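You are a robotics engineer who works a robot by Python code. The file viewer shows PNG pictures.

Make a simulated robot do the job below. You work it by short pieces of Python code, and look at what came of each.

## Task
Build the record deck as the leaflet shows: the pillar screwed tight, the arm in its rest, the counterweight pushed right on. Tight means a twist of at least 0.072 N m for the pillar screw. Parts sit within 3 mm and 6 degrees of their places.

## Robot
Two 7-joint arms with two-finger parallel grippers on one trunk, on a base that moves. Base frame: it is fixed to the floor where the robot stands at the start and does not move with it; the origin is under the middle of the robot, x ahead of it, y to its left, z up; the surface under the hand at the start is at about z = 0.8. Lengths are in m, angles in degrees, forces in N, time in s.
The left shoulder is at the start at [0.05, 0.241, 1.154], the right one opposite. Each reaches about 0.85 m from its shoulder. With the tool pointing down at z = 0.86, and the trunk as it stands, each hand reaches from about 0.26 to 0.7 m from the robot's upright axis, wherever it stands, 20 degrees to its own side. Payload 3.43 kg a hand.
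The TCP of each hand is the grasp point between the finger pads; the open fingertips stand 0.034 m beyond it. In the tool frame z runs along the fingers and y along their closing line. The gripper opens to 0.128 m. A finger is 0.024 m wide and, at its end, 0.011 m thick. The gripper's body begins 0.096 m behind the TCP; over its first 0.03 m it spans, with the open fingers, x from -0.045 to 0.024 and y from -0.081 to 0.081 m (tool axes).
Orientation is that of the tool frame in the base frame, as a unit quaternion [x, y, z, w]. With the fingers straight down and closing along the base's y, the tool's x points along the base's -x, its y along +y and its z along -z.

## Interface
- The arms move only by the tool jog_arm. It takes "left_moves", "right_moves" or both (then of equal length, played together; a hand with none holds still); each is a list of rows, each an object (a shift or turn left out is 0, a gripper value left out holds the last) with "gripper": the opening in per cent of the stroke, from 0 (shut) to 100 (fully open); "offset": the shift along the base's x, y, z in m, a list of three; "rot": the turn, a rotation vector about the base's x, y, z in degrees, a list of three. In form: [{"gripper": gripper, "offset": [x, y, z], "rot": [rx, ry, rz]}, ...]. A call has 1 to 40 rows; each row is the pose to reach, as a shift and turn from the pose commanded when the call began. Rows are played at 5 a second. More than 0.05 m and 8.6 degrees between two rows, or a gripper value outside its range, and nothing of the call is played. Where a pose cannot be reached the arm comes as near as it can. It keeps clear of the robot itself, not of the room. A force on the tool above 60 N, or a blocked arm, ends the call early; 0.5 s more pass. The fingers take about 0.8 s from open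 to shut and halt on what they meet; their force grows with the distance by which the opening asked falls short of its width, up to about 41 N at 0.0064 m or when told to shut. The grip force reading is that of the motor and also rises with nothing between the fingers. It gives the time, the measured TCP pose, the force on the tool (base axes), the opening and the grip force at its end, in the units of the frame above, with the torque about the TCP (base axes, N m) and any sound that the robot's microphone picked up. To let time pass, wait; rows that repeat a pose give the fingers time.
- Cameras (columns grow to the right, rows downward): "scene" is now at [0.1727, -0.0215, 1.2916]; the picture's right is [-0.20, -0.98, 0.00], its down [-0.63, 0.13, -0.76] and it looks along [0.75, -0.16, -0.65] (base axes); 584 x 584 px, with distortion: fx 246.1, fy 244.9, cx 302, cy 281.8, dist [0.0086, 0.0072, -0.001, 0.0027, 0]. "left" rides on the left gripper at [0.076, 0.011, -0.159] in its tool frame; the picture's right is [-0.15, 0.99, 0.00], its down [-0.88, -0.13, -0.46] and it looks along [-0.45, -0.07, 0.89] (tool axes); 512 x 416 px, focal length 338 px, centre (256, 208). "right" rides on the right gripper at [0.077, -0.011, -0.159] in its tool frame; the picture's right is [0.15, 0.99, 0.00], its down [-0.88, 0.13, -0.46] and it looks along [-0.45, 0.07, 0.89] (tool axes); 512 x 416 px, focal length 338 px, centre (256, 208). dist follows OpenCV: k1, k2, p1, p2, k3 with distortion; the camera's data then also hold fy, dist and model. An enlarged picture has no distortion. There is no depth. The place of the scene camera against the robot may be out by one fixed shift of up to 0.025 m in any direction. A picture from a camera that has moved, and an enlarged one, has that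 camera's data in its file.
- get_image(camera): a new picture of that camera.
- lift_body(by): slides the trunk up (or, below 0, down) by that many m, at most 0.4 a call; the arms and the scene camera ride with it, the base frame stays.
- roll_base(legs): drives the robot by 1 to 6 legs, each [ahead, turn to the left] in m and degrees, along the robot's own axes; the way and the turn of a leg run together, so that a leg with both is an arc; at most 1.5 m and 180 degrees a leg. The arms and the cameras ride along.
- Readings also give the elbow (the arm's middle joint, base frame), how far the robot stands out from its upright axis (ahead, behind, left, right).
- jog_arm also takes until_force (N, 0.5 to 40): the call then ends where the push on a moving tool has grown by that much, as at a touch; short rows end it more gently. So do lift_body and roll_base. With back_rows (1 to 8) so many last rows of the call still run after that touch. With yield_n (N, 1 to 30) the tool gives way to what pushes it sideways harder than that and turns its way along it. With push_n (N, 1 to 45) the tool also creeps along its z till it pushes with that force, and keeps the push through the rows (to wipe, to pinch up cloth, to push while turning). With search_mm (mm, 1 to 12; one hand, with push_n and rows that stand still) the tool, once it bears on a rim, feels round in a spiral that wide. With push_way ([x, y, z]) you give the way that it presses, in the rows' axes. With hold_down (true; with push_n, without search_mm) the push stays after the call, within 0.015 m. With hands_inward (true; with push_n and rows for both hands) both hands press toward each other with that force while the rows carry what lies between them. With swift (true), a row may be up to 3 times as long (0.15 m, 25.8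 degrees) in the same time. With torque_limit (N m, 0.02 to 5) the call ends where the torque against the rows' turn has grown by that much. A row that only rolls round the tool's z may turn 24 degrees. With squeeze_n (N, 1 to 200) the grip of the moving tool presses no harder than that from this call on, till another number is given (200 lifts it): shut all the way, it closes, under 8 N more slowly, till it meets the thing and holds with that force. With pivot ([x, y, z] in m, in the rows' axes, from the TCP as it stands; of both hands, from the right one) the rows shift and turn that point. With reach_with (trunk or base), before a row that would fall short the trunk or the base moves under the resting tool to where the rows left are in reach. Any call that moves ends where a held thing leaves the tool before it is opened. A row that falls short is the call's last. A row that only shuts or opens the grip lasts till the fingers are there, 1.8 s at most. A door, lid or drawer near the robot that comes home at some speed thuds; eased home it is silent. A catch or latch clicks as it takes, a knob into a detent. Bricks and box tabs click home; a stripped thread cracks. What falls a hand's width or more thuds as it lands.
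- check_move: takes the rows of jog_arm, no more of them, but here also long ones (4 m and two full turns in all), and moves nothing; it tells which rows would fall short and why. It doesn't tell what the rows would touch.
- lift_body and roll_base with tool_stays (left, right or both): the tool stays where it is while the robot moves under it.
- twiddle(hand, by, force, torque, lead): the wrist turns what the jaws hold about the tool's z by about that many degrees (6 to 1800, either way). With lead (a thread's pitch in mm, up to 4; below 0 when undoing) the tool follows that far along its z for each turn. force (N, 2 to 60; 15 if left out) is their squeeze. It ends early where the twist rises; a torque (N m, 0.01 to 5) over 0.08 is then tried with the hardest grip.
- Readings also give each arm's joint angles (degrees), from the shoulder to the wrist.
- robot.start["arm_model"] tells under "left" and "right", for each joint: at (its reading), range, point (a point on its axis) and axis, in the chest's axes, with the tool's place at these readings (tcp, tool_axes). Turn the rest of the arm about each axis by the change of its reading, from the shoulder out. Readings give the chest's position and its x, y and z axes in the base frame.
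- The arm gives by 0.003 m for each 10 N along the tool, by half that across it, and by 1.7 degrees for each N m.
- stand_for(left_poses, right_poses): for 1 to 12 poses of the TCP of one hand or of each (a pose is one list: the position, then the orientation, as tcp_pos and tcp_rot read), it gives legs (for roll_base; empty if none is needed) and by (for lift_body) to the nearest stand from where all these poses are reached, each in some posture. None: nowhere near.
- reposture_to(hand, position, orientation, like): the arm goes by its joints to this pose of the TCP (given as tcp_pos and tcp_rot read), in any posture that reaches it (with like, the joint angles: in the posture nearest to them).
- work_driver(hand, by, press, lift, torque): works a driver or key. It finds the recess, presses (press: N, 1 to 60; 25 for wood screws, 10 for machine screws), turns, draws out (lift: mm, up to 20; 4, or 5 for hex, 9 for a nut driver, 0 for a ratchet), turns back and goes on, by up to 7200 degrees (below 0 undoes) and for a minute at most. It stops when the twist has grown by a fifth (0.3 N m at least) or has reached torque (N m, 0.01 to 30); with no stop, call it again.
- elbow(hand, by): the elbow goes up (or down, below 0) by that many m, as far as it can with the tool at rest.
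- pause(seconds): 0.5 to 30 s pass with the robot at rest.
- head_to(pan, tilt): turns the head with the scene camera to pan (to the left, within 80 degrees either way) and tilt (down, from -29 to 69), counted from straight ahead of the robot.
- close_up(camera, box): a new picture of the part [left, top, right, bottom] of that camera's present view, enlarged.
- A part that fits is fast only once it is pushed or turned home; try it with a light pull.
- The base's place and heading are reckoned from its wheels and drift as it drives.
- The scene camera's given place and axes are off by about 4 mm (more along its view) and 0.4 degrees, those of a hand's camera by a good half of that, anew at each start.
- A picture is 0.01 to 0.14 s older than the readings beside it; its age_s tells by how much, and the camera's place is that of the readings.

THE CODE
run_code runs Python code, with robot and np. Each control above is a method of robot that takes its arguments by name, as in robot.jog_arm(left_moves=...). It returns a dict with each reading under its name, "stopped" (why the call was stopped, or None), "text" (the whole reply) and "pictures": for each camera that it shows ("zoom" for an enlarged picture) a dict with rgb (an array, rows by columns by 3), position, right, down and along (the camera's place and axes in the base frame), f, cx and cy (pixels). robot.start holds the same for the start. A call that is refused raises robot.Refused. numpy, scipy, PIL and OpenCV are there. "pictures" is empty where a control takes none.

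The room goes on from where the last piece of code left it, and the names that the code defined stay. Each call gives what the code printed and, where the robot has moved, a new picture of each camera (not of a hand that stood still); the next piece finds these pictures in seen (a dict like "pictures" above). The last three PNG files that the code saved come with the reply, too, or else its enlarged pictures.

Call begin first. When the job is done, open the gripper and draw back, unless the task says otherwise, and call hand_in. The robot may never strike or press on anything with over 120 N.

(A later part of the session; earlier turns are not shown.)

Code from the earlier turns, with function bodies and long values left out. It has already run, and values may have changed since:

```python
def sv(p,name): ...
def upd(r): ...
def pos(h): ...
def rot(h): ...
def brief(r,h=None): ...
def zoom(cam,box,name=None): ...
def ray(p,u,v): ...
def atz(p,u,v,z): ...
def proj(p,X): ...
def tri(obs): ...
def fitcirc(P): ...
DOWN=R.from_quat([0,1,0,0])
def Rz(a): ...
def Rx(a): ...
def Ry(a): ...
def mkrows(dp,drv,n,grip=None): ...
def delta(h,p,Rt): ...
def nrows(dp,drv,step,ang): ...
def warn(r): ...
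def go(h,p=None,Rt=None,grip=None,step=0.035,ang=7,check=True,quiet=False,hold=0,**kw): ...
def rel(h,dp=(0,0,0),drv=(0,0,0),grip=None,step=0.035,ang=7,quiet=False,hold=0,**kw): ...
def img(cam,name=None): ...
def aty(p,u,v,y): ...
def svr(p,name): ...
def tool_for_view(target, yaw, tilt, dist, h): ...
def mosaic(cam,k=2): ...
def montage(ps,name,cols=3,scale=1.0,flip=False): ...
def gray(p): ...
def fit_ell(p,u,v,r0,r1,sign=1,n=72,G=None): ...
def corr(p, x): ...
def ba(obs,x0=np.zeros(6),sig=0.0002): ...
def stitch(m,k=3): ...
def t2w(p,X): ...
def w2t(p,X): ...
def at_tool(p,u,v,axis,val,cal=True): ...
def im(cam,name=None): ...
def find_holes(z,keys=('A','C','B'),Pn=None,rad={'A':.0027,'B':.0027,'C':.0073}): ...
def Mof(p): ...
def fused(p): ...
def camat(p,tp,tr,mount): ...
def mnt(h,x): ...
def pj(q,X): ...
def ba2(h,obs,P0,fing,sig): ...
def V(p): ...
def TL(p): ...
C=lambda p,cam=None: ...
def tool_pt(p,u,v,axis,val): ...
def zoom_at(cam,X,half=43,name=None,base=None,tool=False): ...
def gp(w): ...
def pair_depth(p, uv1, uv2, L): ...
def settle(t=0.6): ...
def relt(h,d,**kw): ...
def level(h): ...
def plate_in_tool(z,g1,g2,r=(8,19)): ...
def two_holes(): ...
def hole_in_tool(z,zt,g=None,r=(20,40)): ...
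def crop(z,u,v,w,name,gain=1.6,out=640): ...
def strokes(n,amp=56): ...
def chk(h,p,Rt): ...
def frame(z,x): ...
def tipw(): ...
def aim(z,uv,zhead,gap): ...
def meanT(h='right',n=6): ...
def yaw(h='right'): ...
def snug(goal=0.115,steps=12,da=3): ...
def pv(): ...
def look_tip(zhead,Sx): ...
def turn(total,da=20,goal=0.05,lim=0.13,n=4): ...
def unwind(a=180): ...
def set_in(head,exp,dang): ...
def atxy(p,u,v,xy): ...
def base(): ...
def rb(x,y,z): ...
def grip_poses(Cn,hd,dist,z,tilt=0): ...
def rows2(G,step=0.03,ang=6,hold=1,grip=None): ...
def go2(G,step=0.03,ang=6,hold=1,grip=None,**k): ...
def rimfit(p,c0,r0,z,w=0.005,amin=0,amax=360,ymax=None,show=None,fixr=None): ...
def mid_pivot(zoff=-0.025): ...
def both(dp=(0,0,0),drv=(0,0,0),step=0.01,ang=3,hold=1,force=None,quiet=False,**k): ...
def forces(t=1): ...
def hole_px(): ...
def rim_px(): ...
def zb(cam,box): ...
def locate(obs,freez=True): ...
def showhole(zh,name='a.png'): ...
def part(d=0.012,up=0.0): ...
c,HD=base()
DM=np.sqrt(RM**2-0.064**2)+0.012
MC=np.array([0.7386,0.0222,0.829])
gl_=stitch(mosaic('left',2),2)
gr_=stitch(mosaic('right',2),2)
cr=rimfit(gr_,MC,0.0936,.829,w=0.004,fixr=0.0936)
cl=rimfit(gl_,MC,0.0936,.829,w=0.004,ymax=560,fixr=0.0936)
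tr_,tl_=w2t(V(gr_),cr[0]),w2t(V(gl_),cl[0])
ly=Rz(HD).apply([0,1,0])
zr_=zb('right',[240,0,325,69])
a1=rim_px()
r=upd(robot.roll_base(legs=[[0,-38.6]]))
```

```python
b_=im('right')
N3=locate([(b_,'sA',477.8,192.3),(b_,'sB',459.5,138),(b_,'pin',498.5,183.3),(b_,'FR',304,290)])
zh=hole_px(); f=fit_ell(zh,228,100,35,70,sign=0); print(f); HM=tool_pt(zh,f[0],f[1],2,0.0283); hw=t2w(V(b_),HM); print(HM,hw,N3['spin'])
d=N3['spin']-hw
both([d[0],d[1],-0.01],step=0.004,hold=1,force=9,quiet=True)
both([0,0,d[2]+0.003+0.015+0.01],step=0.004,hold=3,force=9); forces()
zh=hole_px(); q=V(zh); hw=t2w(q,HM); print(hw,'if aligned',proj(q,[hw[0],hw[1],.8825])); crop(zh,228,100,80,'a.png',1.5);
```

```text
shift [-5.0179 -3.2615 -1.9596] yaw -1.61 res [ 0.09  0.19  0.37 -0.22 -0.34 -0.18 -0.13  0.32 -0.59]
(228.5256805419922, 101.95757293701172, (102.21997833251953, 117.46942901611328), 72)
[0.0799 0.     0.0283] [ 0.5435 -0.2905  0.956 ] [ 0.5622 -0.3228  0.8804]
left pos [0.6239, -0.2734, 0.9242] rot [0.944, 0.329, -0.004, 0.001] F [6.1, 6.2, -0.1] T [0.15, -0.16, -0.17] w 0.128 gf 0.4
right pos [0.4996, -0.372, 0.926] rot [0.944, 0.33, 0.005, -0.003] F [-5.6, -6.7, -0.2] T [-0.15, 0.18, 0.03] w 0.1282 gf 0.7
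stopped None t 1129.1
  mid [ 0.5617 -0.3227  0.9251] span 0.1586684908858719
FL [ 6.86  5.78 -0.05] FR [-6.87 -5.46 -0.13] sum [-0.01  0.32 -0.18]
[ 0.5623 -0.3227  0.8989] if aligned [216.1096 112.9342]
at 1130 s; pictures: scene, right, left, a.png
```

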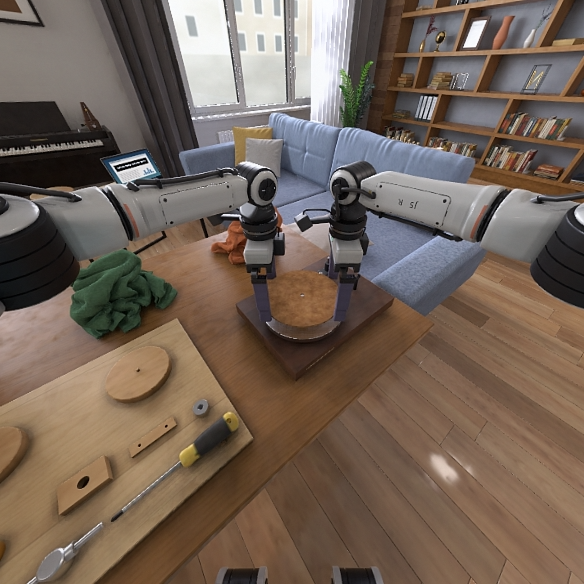

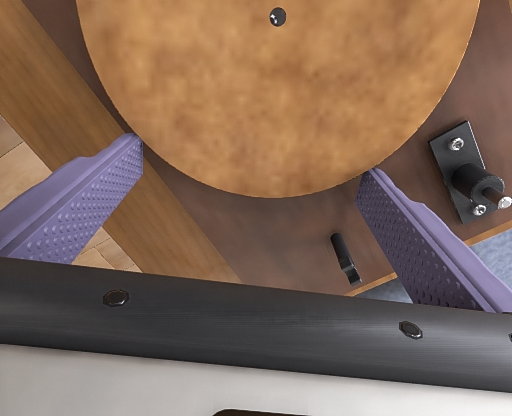

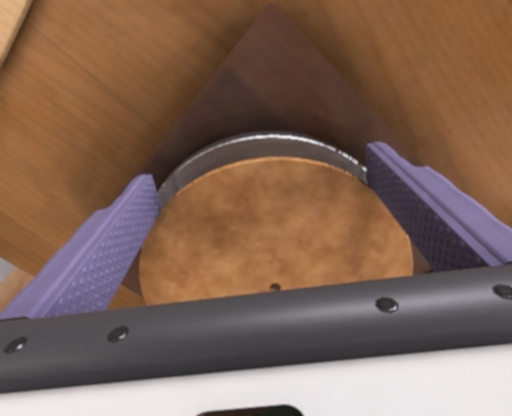

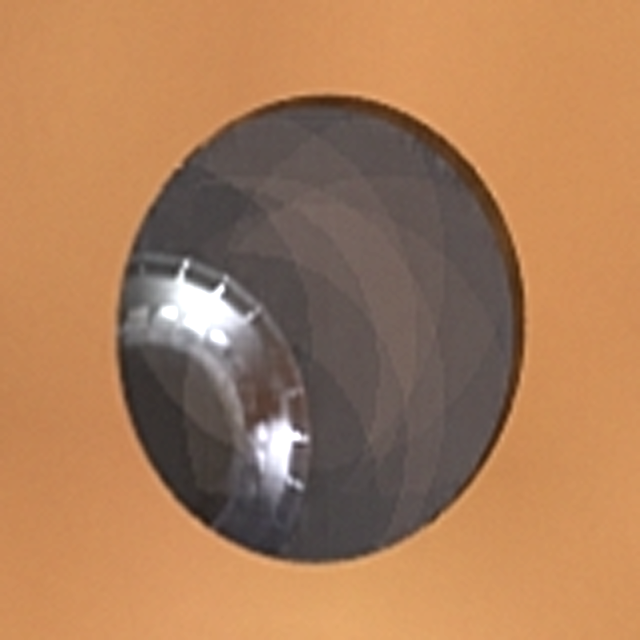

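```python
sp=atz(q,184.3,130.3,.8825); d=sp-hw; print(d)
both([d[0],d[1],-0.009],step=0.002,hold=3,force=9); forces(0.5)
zh=hole_px(); q=V(zh); hw=t2w(q,HM); print(hw,'if aligned',(proj(q,[hw[0],hw[1],.8825])-[148,20])*4); crop(zh,228,100,80,'a.png',1.5);
```

```text
[-0.0029  0.0009 -0.0164]
left pos [0.6203, -0.2726, 0.9164] rot [0.944, 0.331, -0.003, 0.001] F [6.6, 5.6, 0.5] T [0.16, -0.17, -0.07] w 0.128 gf 1.1
right pos [0.4969, -0.372, 0.9179] rot [0.944, 0.331, 0.006, -0.002] F [-7.3, -4.8, 0.9] T [-0.17, 0.17, 0.04] w 0.1282 gf 0.5
stopped None t 1131.9
  mid [ 0.5586 -0.3223  0.9172] span 0.15846188816242215
FL [ 6.77  5.31 -0.17] FR [-6.58 -5.46  0.23] sum [ 0.19 -0.15  0.06]
[ 0.559  -0.3213  0.8905] if aligned [296.2488 350.8192]
at 1132 s; pictures: scene, right, left, a.png
```

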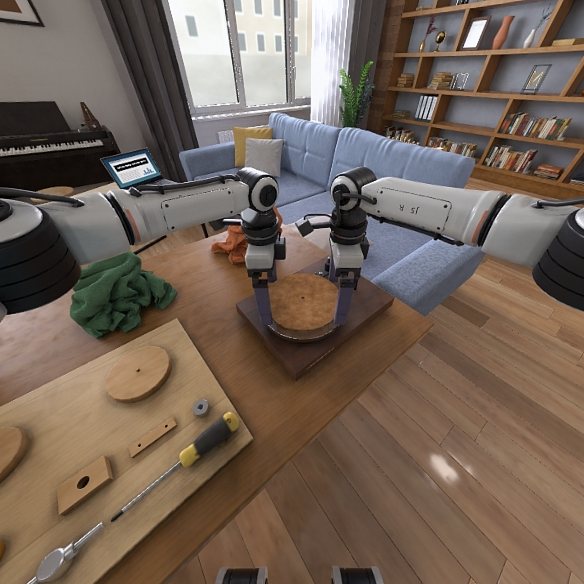

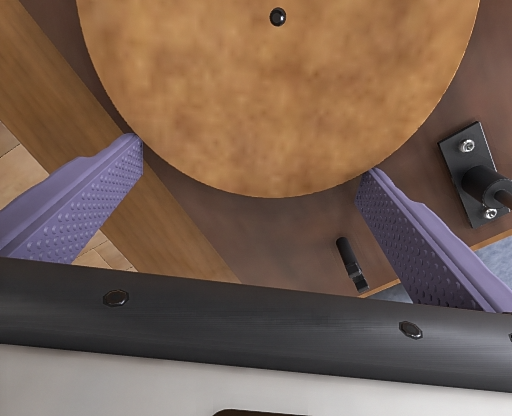

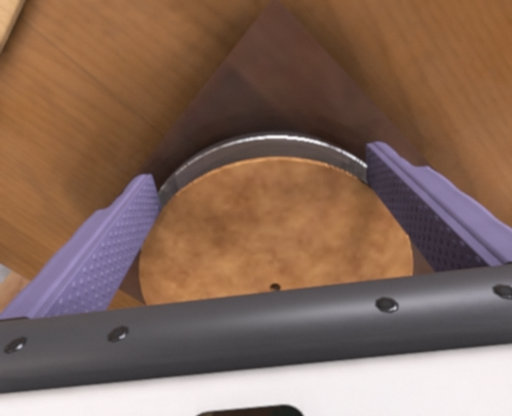

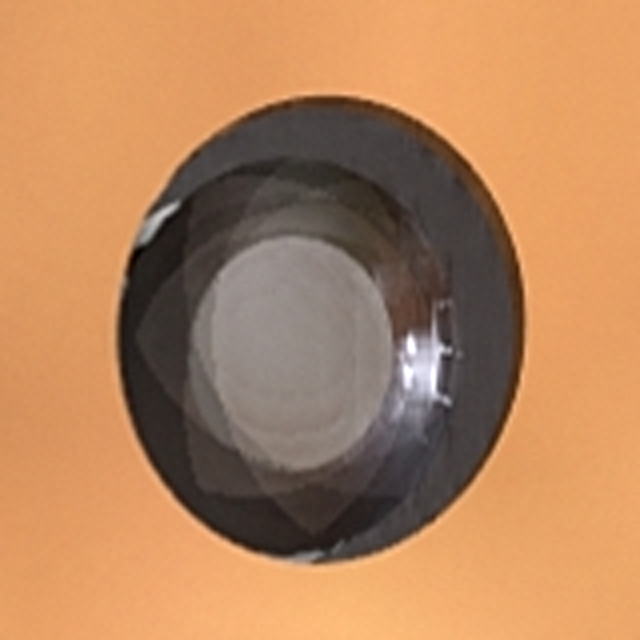

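```python
both([0,0,-0.012],step=0.001,hold=1,force=8,until_force=2.5); forces(0.5)
r=both([0,0,-0.007],step=0.0007,hold=1,force=7,until_force=2); forces(0.5)
zoom_at('scene',N3['spin']+[0,0,-0.02],55,'b.png');
```

```text
left pos [0.6206, -0.2724, 0.9042] rot [0.944, 0.33, -0.005, 0.002] F [6.3, 5.1, -0.2] T [0.14, -0.18, -0.12] w 0.128 gf 0.4
right pos [0.4958, -0.373, 0.9059] rot [0.944, 0.33, 0.006, -0.002] F [-6.3, -5.2, 0.5] T [-0.16, 0.2, 0.03] w 0.1282 gf 0.2
stopped None t 1135.3
  mid [ 0.5582 -0.3227  0.9051] span 0.16030686198662866
FL [ 6.3   4.73 -0.29] FR [-5.71 -4.7   0.03] sum [ 0.59  0.03 -0.26]
  >> stopped in row 9 (left hand): the force on the tool changed by as much as was asked; the commanded pose now lies on the row's line, as far along as the tool got
left pos [0.6204, -0.272, 0.9003] rot [0.944, 0.331, -0.003, 0.002] F [0.3, 0.8, -0.5] T [0.02, -0.02, -0.05] w 0.128 gf 0.9
right pos [0.4959, -0.3725, 0.9] rot [0.944, 0.33, 0.004, -0.002] F [-0.6, -0.9, 0.2] T [-0.06, 0.04, -0.01] w 0.1282 gf 0.1
stopped stopped in row 9 (left hand): the force on the tool changed by as much as was asked; the commanded pose now lies on the row's line, as far along as the tool got t 1138.1
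  mid [ 0.5581 -0.3223  0.9002] span 0.1600018437393769
FL [1.34 1.   0.  ] FR [-1.27 -1.07 -0.52] sum [ 0.07 -0.07 -0.52]
at 1139 s; pictures: scene, right, left, b.png
```

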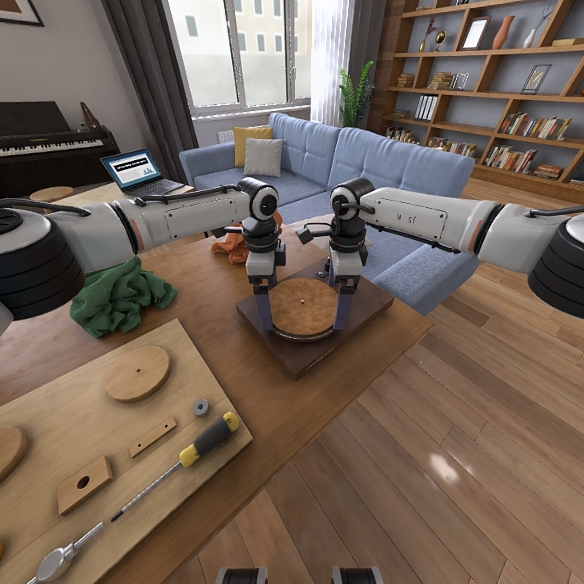

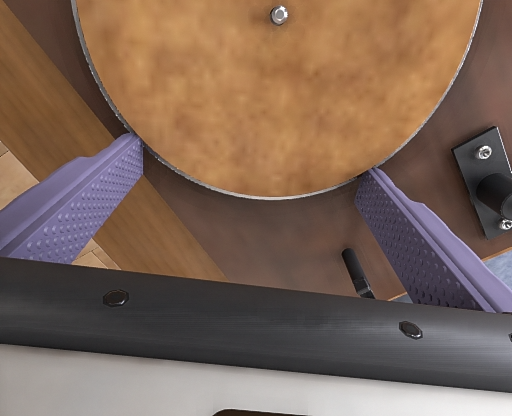

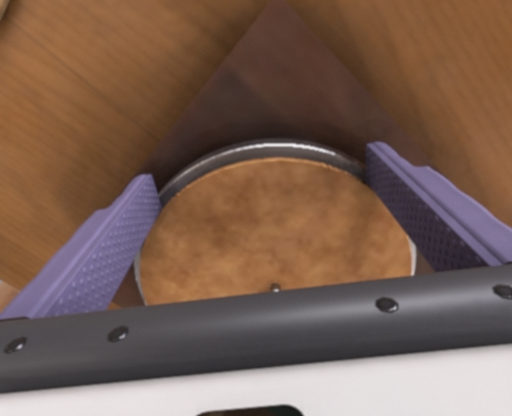

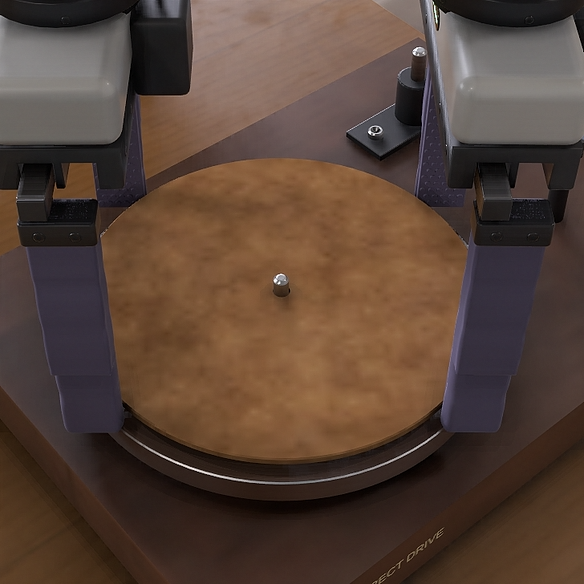

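```python
part(0.010,0.001); settle()
both([0,0,0.10],step=0.015,hold=1); settle()
zoom_at('scene',N3['spin']+[0,0,-0.02],55,'b.png');
gr_=stitch(mosaic('right',2),2); sv(gr_,'a.png')
for z in(.868,.870,.872): print(rimfit(gr_,N3['spin']+[-.003,0.001,0],0.0936,z,w=0.003))
```

```text
left pos [0.6292, -0.265, 0.8996] rot [0.943, 0.332, -0.004, 0.002] F [0.5, -0.3, -0.6] T [0.01, -0.01, -0.01] w 0.1279 gf 0.1
right pos [0.4882, -0.3782, 0.9033] rot [0.944, 0.33, 0.006, -0.002] F [-0.1, 0.3, -0.4] T [0.0, -0.01, -0.01] w 0.1282 gf 0.0
stopped None t 1140.6
left pos [0.6276, -0.2655, 1.0006] rot [0.943, 0.332, -0.004, 0.002] F [0.3, -0.1, 0.1] T [0.04, 0.0, -0.03] w 0.1279 gf 0.0
right pos [0.4887, -0.3773, 1.0004] rot [0.944, 0.33, 0.006, -0.002] F [0.2, 0.2, 0.1] T [0.01, -0.01, -0.02] w 0.1282 gf 0.0
stopped None t 1143.3
  mid [ 0.5582 -0.3214  1.0005] span 0.17830448676351363
(array([ 0.5588, -0.3227,  0.868 ]), np.float64(0.09401210628788328), 93, 94)
(array([ 0.5586, -0.3227,  0.87  ]), np.float64(0.09331802955361418), 91, 94)
(array([ 0.5585, -0.3227,  0.872 ]), np.float64(0.09266706475172351), 93, 94)
at 1144 s; pictures: scene, right, left, b.png, a.png
```

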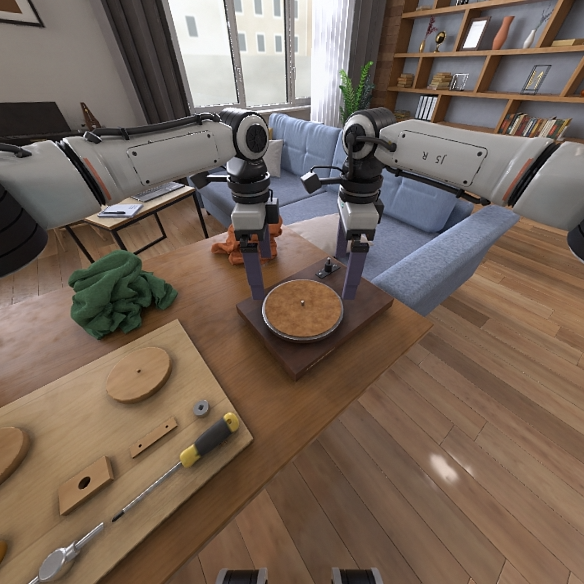

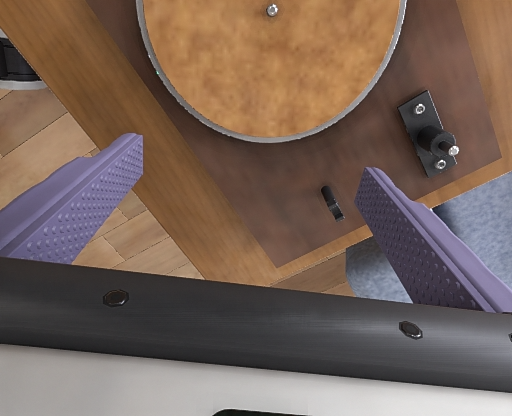

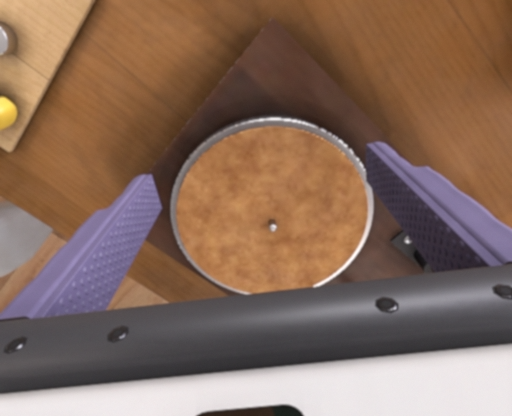

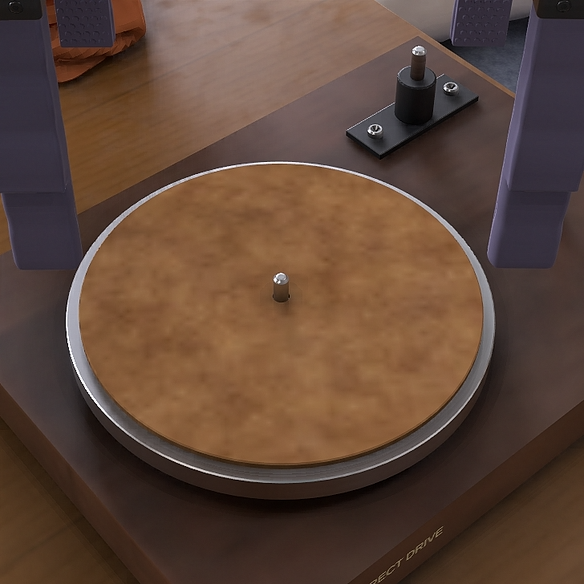

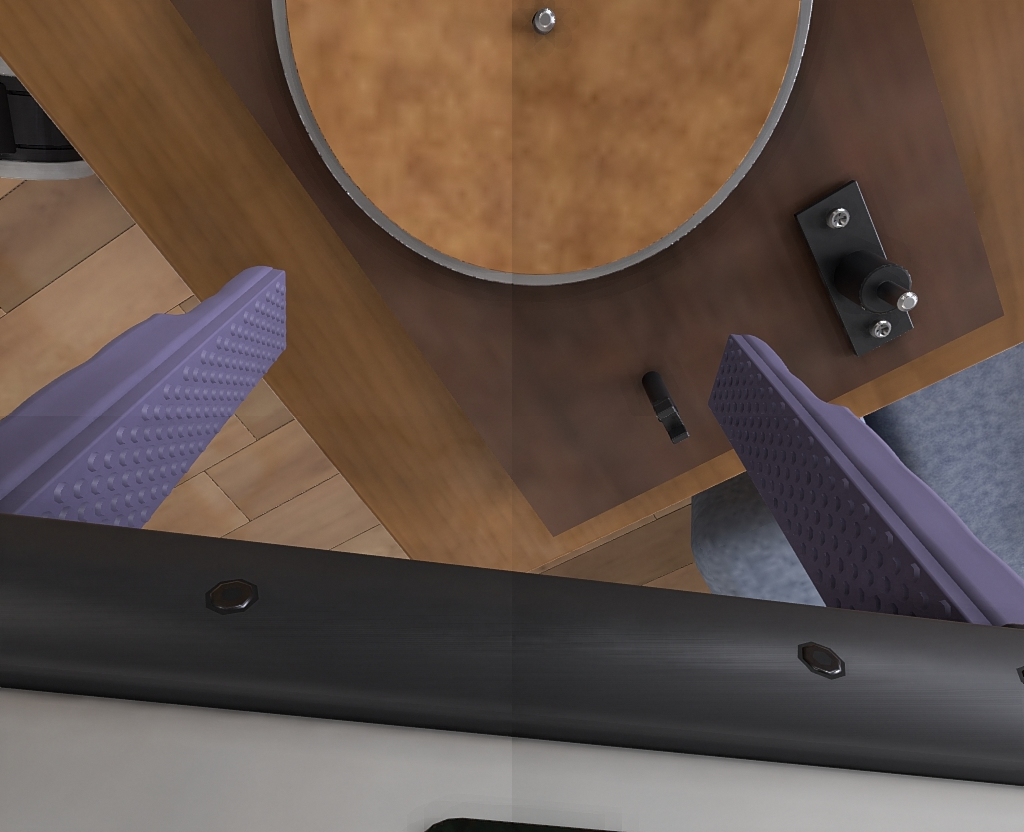

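```python
c,h=base()
go('left',rb(0.42,0.42,1.08),Rz(h-40)*DOWN,quiet=True)
go('right',rb(0.50,-0.15,1.03),Rz(h-90)*DOWN,quiet=True)
r=upd(robot.roll_base(legs=[[0,40]])); warn(r); settle(); print(base())
go('right',[0.634,0.264,0.99],Rz(-100)*DOWN,quiet=True,hold=1); settle()
go('right',[0.634,0.264,0.90],Rz(-100)*DOWN,grip=gp(0.066),hold=2,step=0.02); settle()
zk=zoom_at('right',[0.634,0.264,0.825],60,'a.png')
```

```text
(array([0.2002, 0.142 ]), np.float64(-10.555951090332146))
CHECK: right hand would fall short: row 10, 11, 12 (row 10: the arm would meet the robot's body; short by 0.007 m and 0.0 degrees; no clear posture reaches the last pose from here; it does with the tool turned by [15.0, -3.0, 0.0] degrees about the base axes; with reach_with the robot looks for a place from which the rows are in reach)
Traceback (most recent call last):
  File "code137", line 6, in <module>
    go('right',[0.634,0.264,0.99],Rz(-100)*DOWN,quiet=True,hold=1); settle()
    ~~^^^^^^^^^^^^^^^^^^^^^^^^^^^^^^^^^^^^^^^^^^^^^^^^^^^^^^^^^^^^
  File "code9", line 27, in go
    if 'fall short' in t and 'no row' not in t: print('CHECK:',t); raise RuntimeError('short')
                                                                   ^^^^^^^^^^^^^^^^^^^^^^^^^^^
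RuntimeError: short
at 1151 s; pictures: scene, right, left
```

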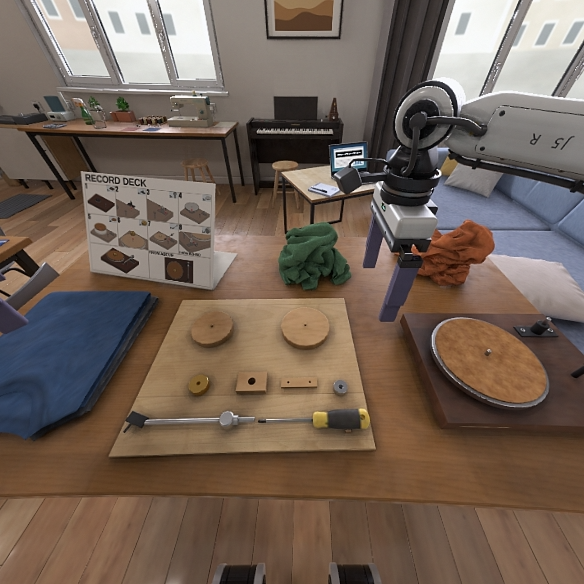

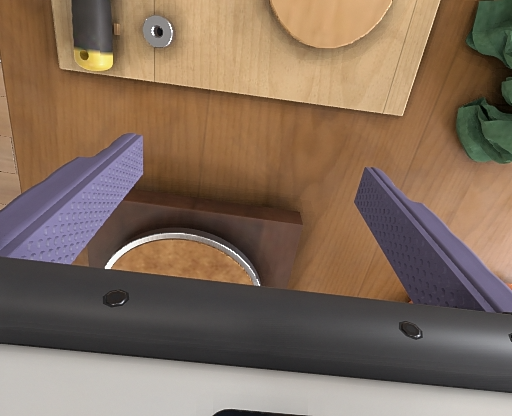

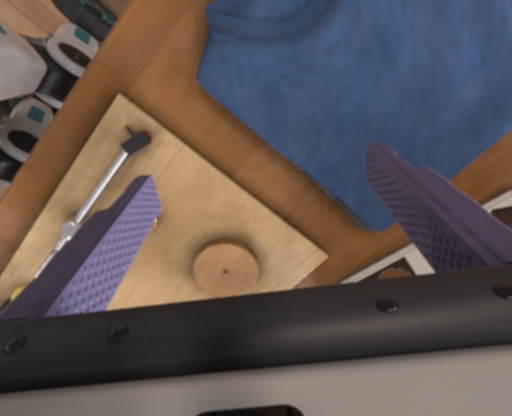

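```python
r=upd(robot.roll_base(legs=[[0,13]])); warn(r); settle(); print(base())
go('right',[0.634,0.264,0.99],Rz(-90)*DOWN,quiet=True,hold=1); settle()
go('right',[0.634,0.264,0.90],Rz(-90)*DOWN,grip=gp(0.066),hold=2,step=0.02); settle()
zk=zoom_at('right',[0.634,0.264,0.825],60,'a.png')
```

```text
(array([0.2003, 0.142 ]), np.float64(2.8028917311492823))
right pos [0.6325, 0.2608, 0.8983] rot [0.707, 0.707, 0.0, 0.001] F [0.3, -0.1, 0.7] T [0.01, 0.01, -0.02] w 0.0656 gf 0.0
stopped None t 1157.5
at 1158 s; pictures: scene, right, left, a.png
```

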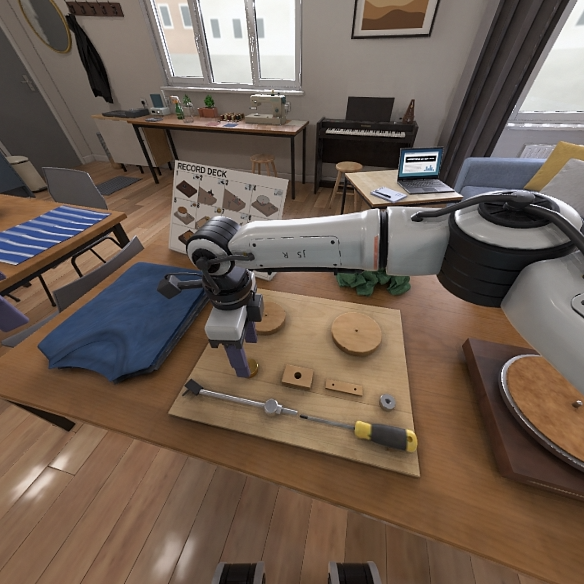

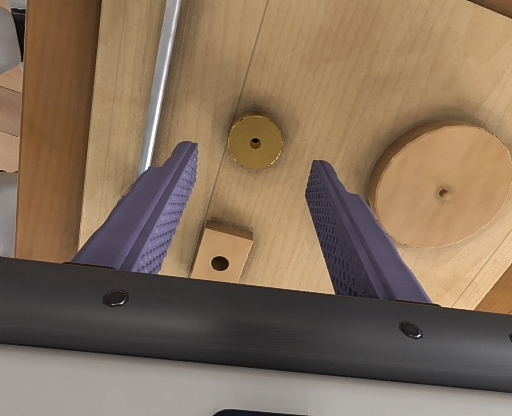

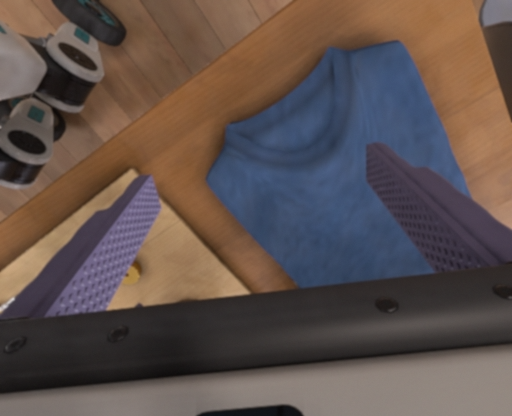

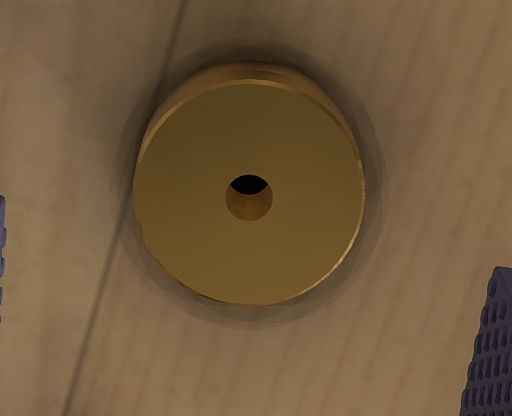

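```python
q=V(zk); K=atz(q,249,198,.824); d=K-q['tp']; print(K)
rel('right',[d[0],d[1],-0.03],level('right'),grip=gp(0.054),step=0.012,hold=1,quiet=True)
rel('right',[0,0,0.8445-pos('right')[2]],step=0.006,hold=2,until_force=4); settle()
zk=zoom_at('right',[0,0,0.02],70,'a.png',tool=True); print(V(zk)['tp'],proj(TL(zk),[0,0,V(zk)['tp'][2]-.824]))
```

```text
[0.6327 0.2651 0.824 ]
right pos [0.6349, 0.2661, 0.8457] rot [0.707, 0.707, 0.001, 0.002] F [-0.2, -0.3, -0.8] T [0.01, 0.0, -0.02] w 0.0539 gf 0.1
stopped None t 1160.4
[0.635  0.2661 0.8464] [254.4247 201.5006]
at 1161 s; pictures: scene, right, a.png
```

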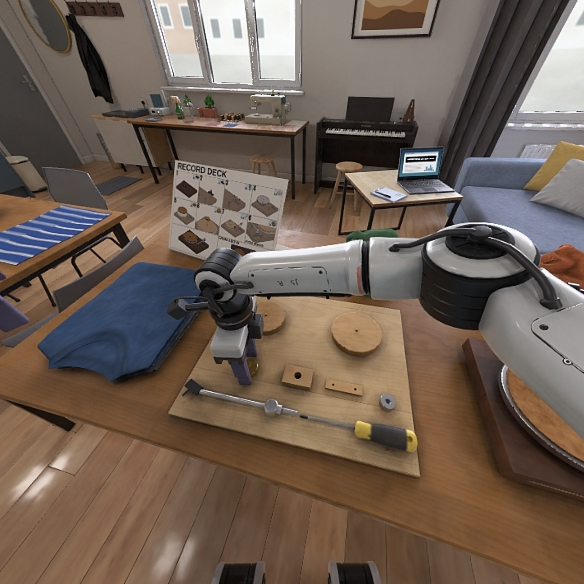

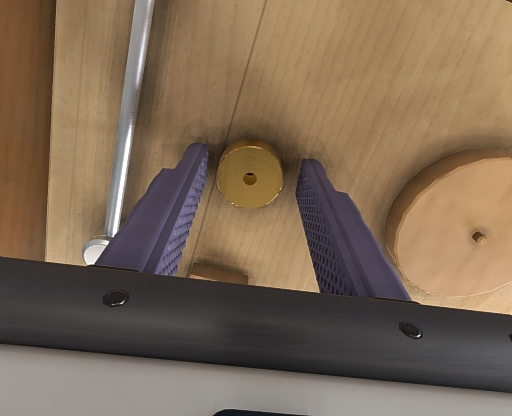

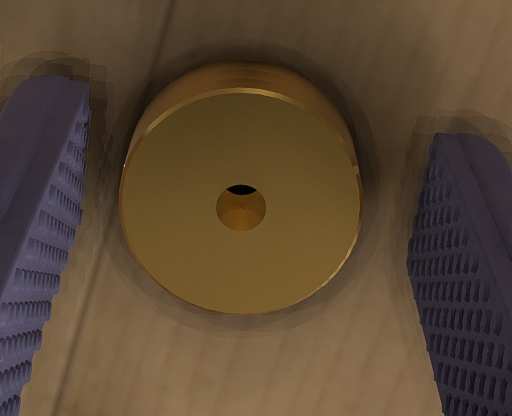

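```python
t=tool_pt(zk,241.5,208,2,0.0224); print(t); d=rot('right').apply([t[0],t[1],0]); d[2]=-0.0015
rel('right',d,hold=2,quiet=True)
rel('right',grip=0,squeeze_n=30,hold=1); settle()
zk0=zoom_at('right',[0,0,0.02],70,tool=True); zg=V(zk0)['tp'][2]; print(zg)
rel('right',[0,0,0.02],step=0.005,quiet=True); rel('right',[0,0,0.10],step=0.02,quiet=True); forces(0.5)
SP=np.array([0.565,-0.317,0.8824])
go('right',SP+[0,-0.035,0.10],Rz(-90)*DOWN,quiet=True,hold=1); settle()
go('right',SP+[0,-0.035,0.055],Rz(-90)*DOWN,hold=2,step=0.012); settle()
upd(robot.head_to(pan=-45,tilt=42))
zk=zoom_at('right',[0.02,0,0.035],100,'a.png',tool=True)
```

```text
[-0.0014 -0.0018  0.0224]
right pos [0.6345, 0.267, 0.8432] rot [0.707, 0.707, 0.0, 0.0] F [0.3, 0.1, -0.8] T [0.03, 0.0, -0.01] w 0.0375 gf 23.3
stopped None t 1163.7
0.8436781470607784
FL [-0.17 -0.11  0.07] FR [-0.37  0.11 -1.3 ] sum [-0.54  0.   -1.23]
right pos [0.5687, -0.35, 0.936] rot [0.707, 0.707, 0.0, 0.0] F [-0.4, 0.5, -2.2] T [0.01, -0.02, 0.01] w 0.0375 gf 23.1
stopped None t 1173.5
at 1176 s; pictures: scene, right, a.png
```

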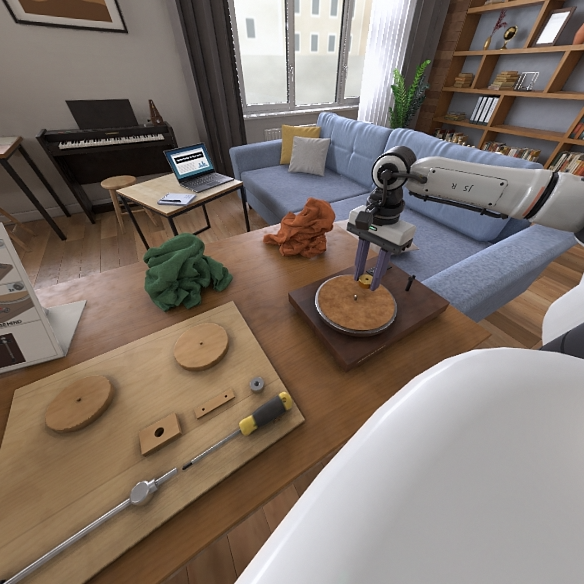

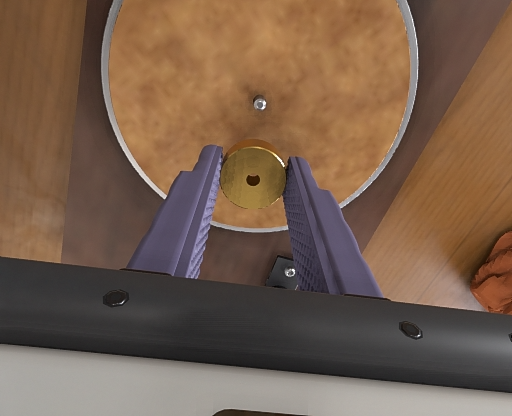

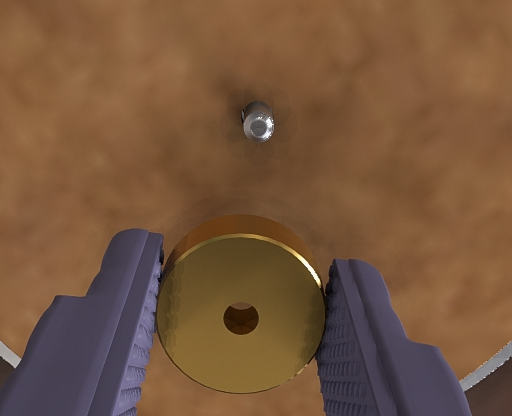

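```python
q=V(zk); KT=tool_pt(zk,241.3,319,2,0.0197); sp=tool_pt(zk,258.7,128,2,q['tp'][2]-.8824); print(KT,sp,t2w(q,sp))
d=t2w(q,sp)-t2w(q,[KT[0],KT[1],0.0367]); print(d)
rel('right',[d[0],d[1],0],step=0.008,hold=2,quiet=True)
rel('right',[0,0,d[2]+0.004],step=0.004,hold=2); settle()
zk1=zoom_at('right',[0,0,0.02],42,tool=True); crop(zk1,*proj(TL(zk1),KT),60,'a.png',1.8); print(V(zk1)['tp'],t2w(V(zk1),KT))
gr_=stitch(mosaic('right',2),2); print(rimfit(gr_,t2w(q,sp),0.0936,.869,w=0.003,ymax=300),t2w(V(gr_),KT))
```

```text
[-0.0006 -0.0001  0.0197] [ 0.034  -0.001   0.0539] [ 0.5675 -0.3162  0.8824]
[-0.0009  0.0346 -0.0172]
right pos [0.5663, -0.314, 0.9231] rot [0.707, 0.707, 0.0, 0.0] F [-0.7, -0.4, -0.1] T [-0.01, -0.01, 0.03] w 0.0375 gf 22.8
stopped None t 1178.4
[ 0.5662 -0.3137  0.9235] [ 0.5661 -0.3142  0.9038]
(array([ 0.5666, -0.3161,  0.869 ]), np.float64(0.09428937631642897), 63, 63) [ 0.5661 -0.3142  0.9038]
at 1179 s; pictures: scene, right, a.png
```

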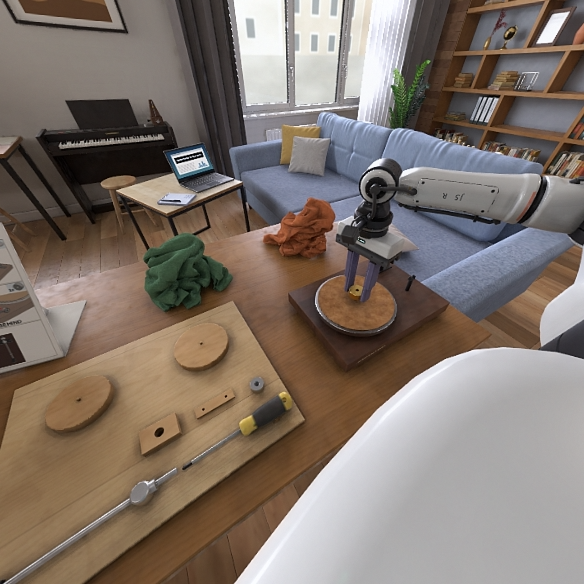

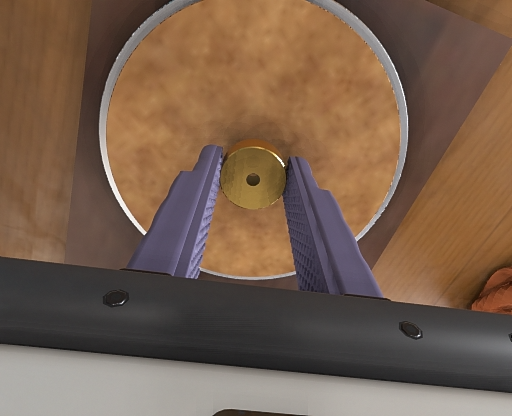

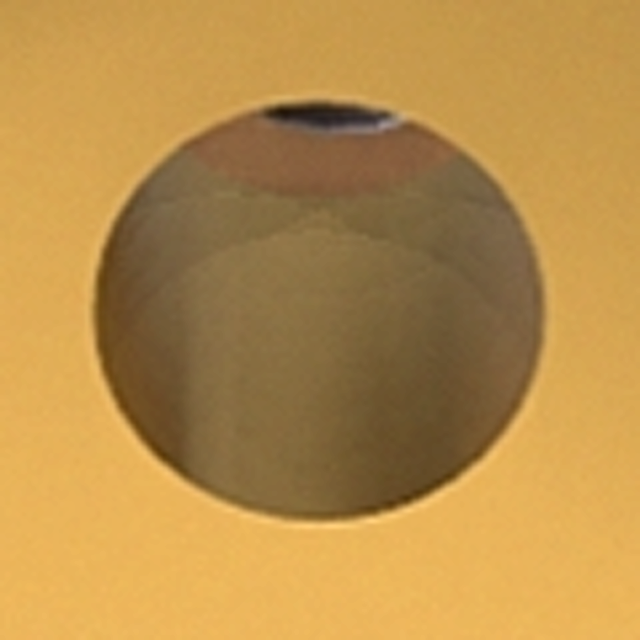

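```python
rel('right',[0.0003,-0.0014,-0.001],hold=2,quiet=True)
r=rel('right',[0,0,-0.020],step=0.001,until_force=3.5); forces(0.5)
zk1=zoom_at('right',[0,0,0.02],42,tool=True); crop(zk1,*proj(TL(zk1),KT),60,'a.png',1.8); print(V(zk1)['tp'],t2w(V(zk1),KT))
zoom_at('scene',SP,40,'b.png');
```

```text
>> stopped in row 19 (right hand): the force on the tool changed by as much as was asked; the commanded pose now lies on the row's line, as far along as the tool got
right pos [0.5669, -0.3149, 0.9073] rot [0.707, 0.707, 0.0, 0.001] F [-1.0, -0.3, -0.4] T [0.02, 0.02, 0.01] w 0.0375 gf 23.1
stopped stopped in row 19 (right hand): the force on the tool changed by as much as was asked; the commanded pose now lies on the row's line, as far along as the tool got t 1184.0
FL [-0.19 -0.05  0.12] FR [ 0.69 -0.98 -0.15] sum [ 0.5  -1.03 -0.03]
[ 0.5667 -0.3153  0.9069] [ 0.5667 -0.3159  0.8872]
at 1185 s; pictures: scene, right, a.png, b.png
```

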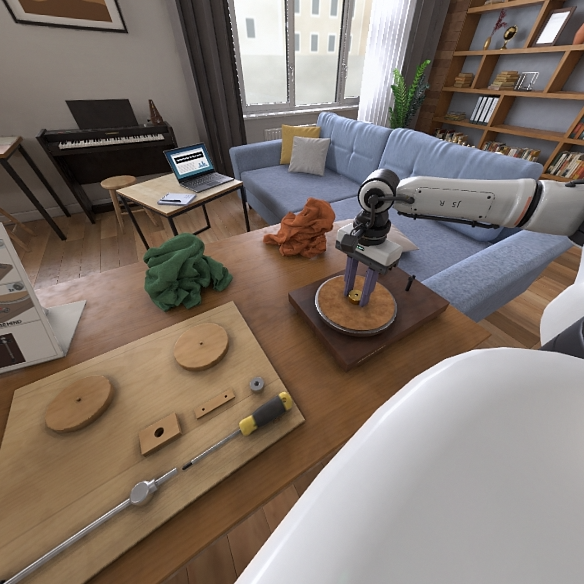

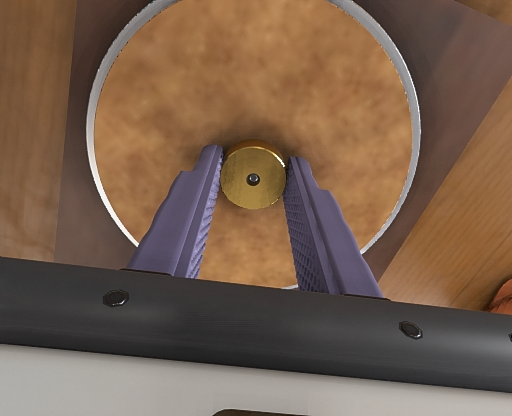

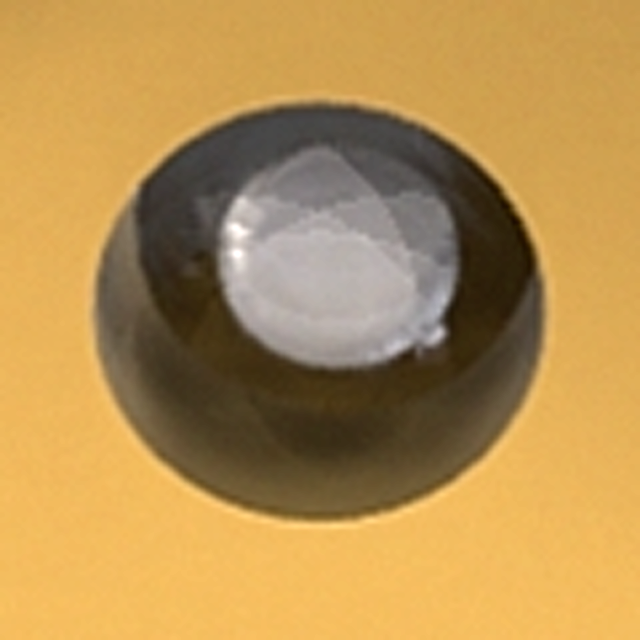

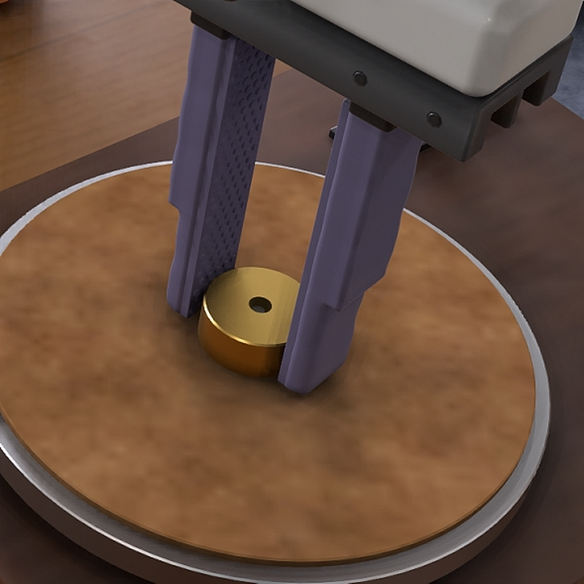

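```python
rel('right',grip=gp(0.06),hold=2,quiet=True,squeeze_n=200)
rel('right',[0,0,0.07],step=0.015,quiet=True,grip=gp(0.06))
go('right',[0.575,-0.485,0.985],Rz(-10.6)*DOWN,quiet=True,hold=2,grip=gp(0.08)); settle()
k1=stitch(mosaic('right',3)); sv(k1,'a.png')
zoom_at('scene',[0.56,-0.41,0.87],70,'b.png');
```

```text
CHECK: right hand would fall short: row 12, 13, 14 (row 12: joint 7 at its end (1 is at the shoulder); short by 0.013 m and 6.0 degrees; another posture of the arm reaches the last pose; with reach_with the robot looks for a place from which the rows are in reach)
Traceback (most recent call last):
  File "code143", line 4, in <module>
    go('right',[0.575,-0.485,0.985],Rz(-10.6)*DOWN,quiet=True,hold=2,grip=gp(0.08)); settle()
    ~~^^^^^^^^^^^^^^^^^^^^^^^^^^^^^^^^^^^^^^^^^^^^^^^^^^^^^^^^^^^^^^^^^^^^^^^^^^^^^
  File "code9", line 27, in go
    if 'fall short' in t and 'no row' not in t: print('CHECK:',t); raise RuntimeError('short')
                                                                   ^^^^^^^^^^^^^^^^^^^^^^^^^^^
RuntimeError: short
at 1187 s; pictures: scene, right
```

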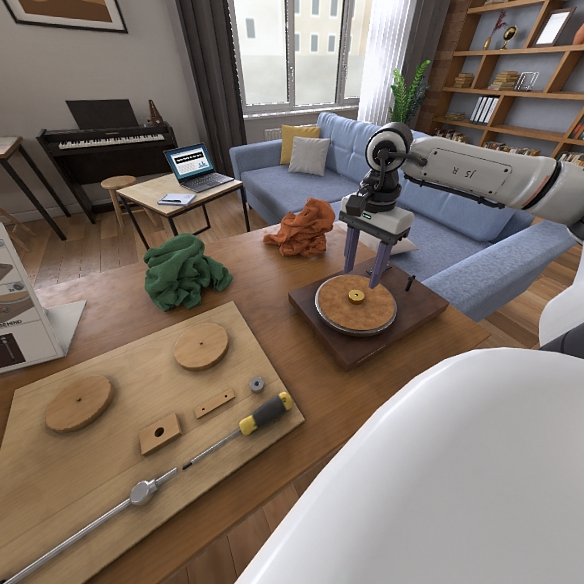

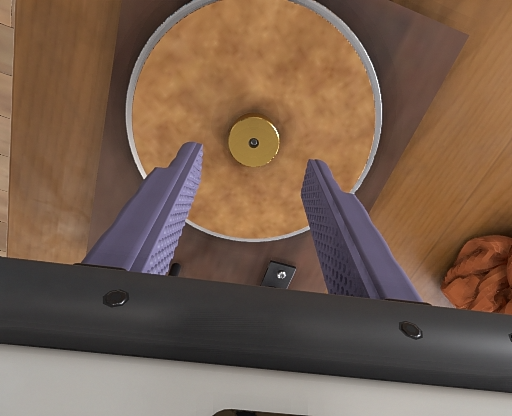

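```python
c,h=base()
go('right',rb(0.46,-0.22,1.06),Rz(h-70)*DOWN,quiet=True)
r=upd(robot.roll_base(legs=[[0,16],[-0.175,0]])); warn(r); c,h=base(); print(c,h)
T=np.array([0.158,-0.034]); d=T-c; hb=np.degrees(np.arctan2(d[1],d[0]))
r=upd(robot.roll_base(legs=[[0,float(hb-h)*0.98]])); warn(r); c,h=base(); print(c,h,hb)
r=upd(robot.roll_base(legs=[[float(np.linalg.norm(T-c))*0.98,0]])); warn(r); c,h=base(); print(c,h)
r=upd(robot.roll_base(legs=[[0,float(4-h)*0.98]])); warn(r); settle(); print(base())
upd(robot.head_to(pan=-45,tilt=42))
go('right',[0.575,-0.485,0.985],Rz(-10.6)*DOWN,quiet=True,hold=2,grip=gp(0.08)); settle()
k1=stitch(mosaic('right',3)); sv(k1,'a.png')
```

```text
[0.0291 0.0865] 18.89336325972119
[0.0295 0.0868] -43.52517630547564 -43.07095957427278
[ 0.1548 -0.0314] -43.33472913776857
(array([ 0.1547, -0.0313]), np.float64(5.146188359506926))
at 1204 s; pictures: scene, right, left, a.png
```

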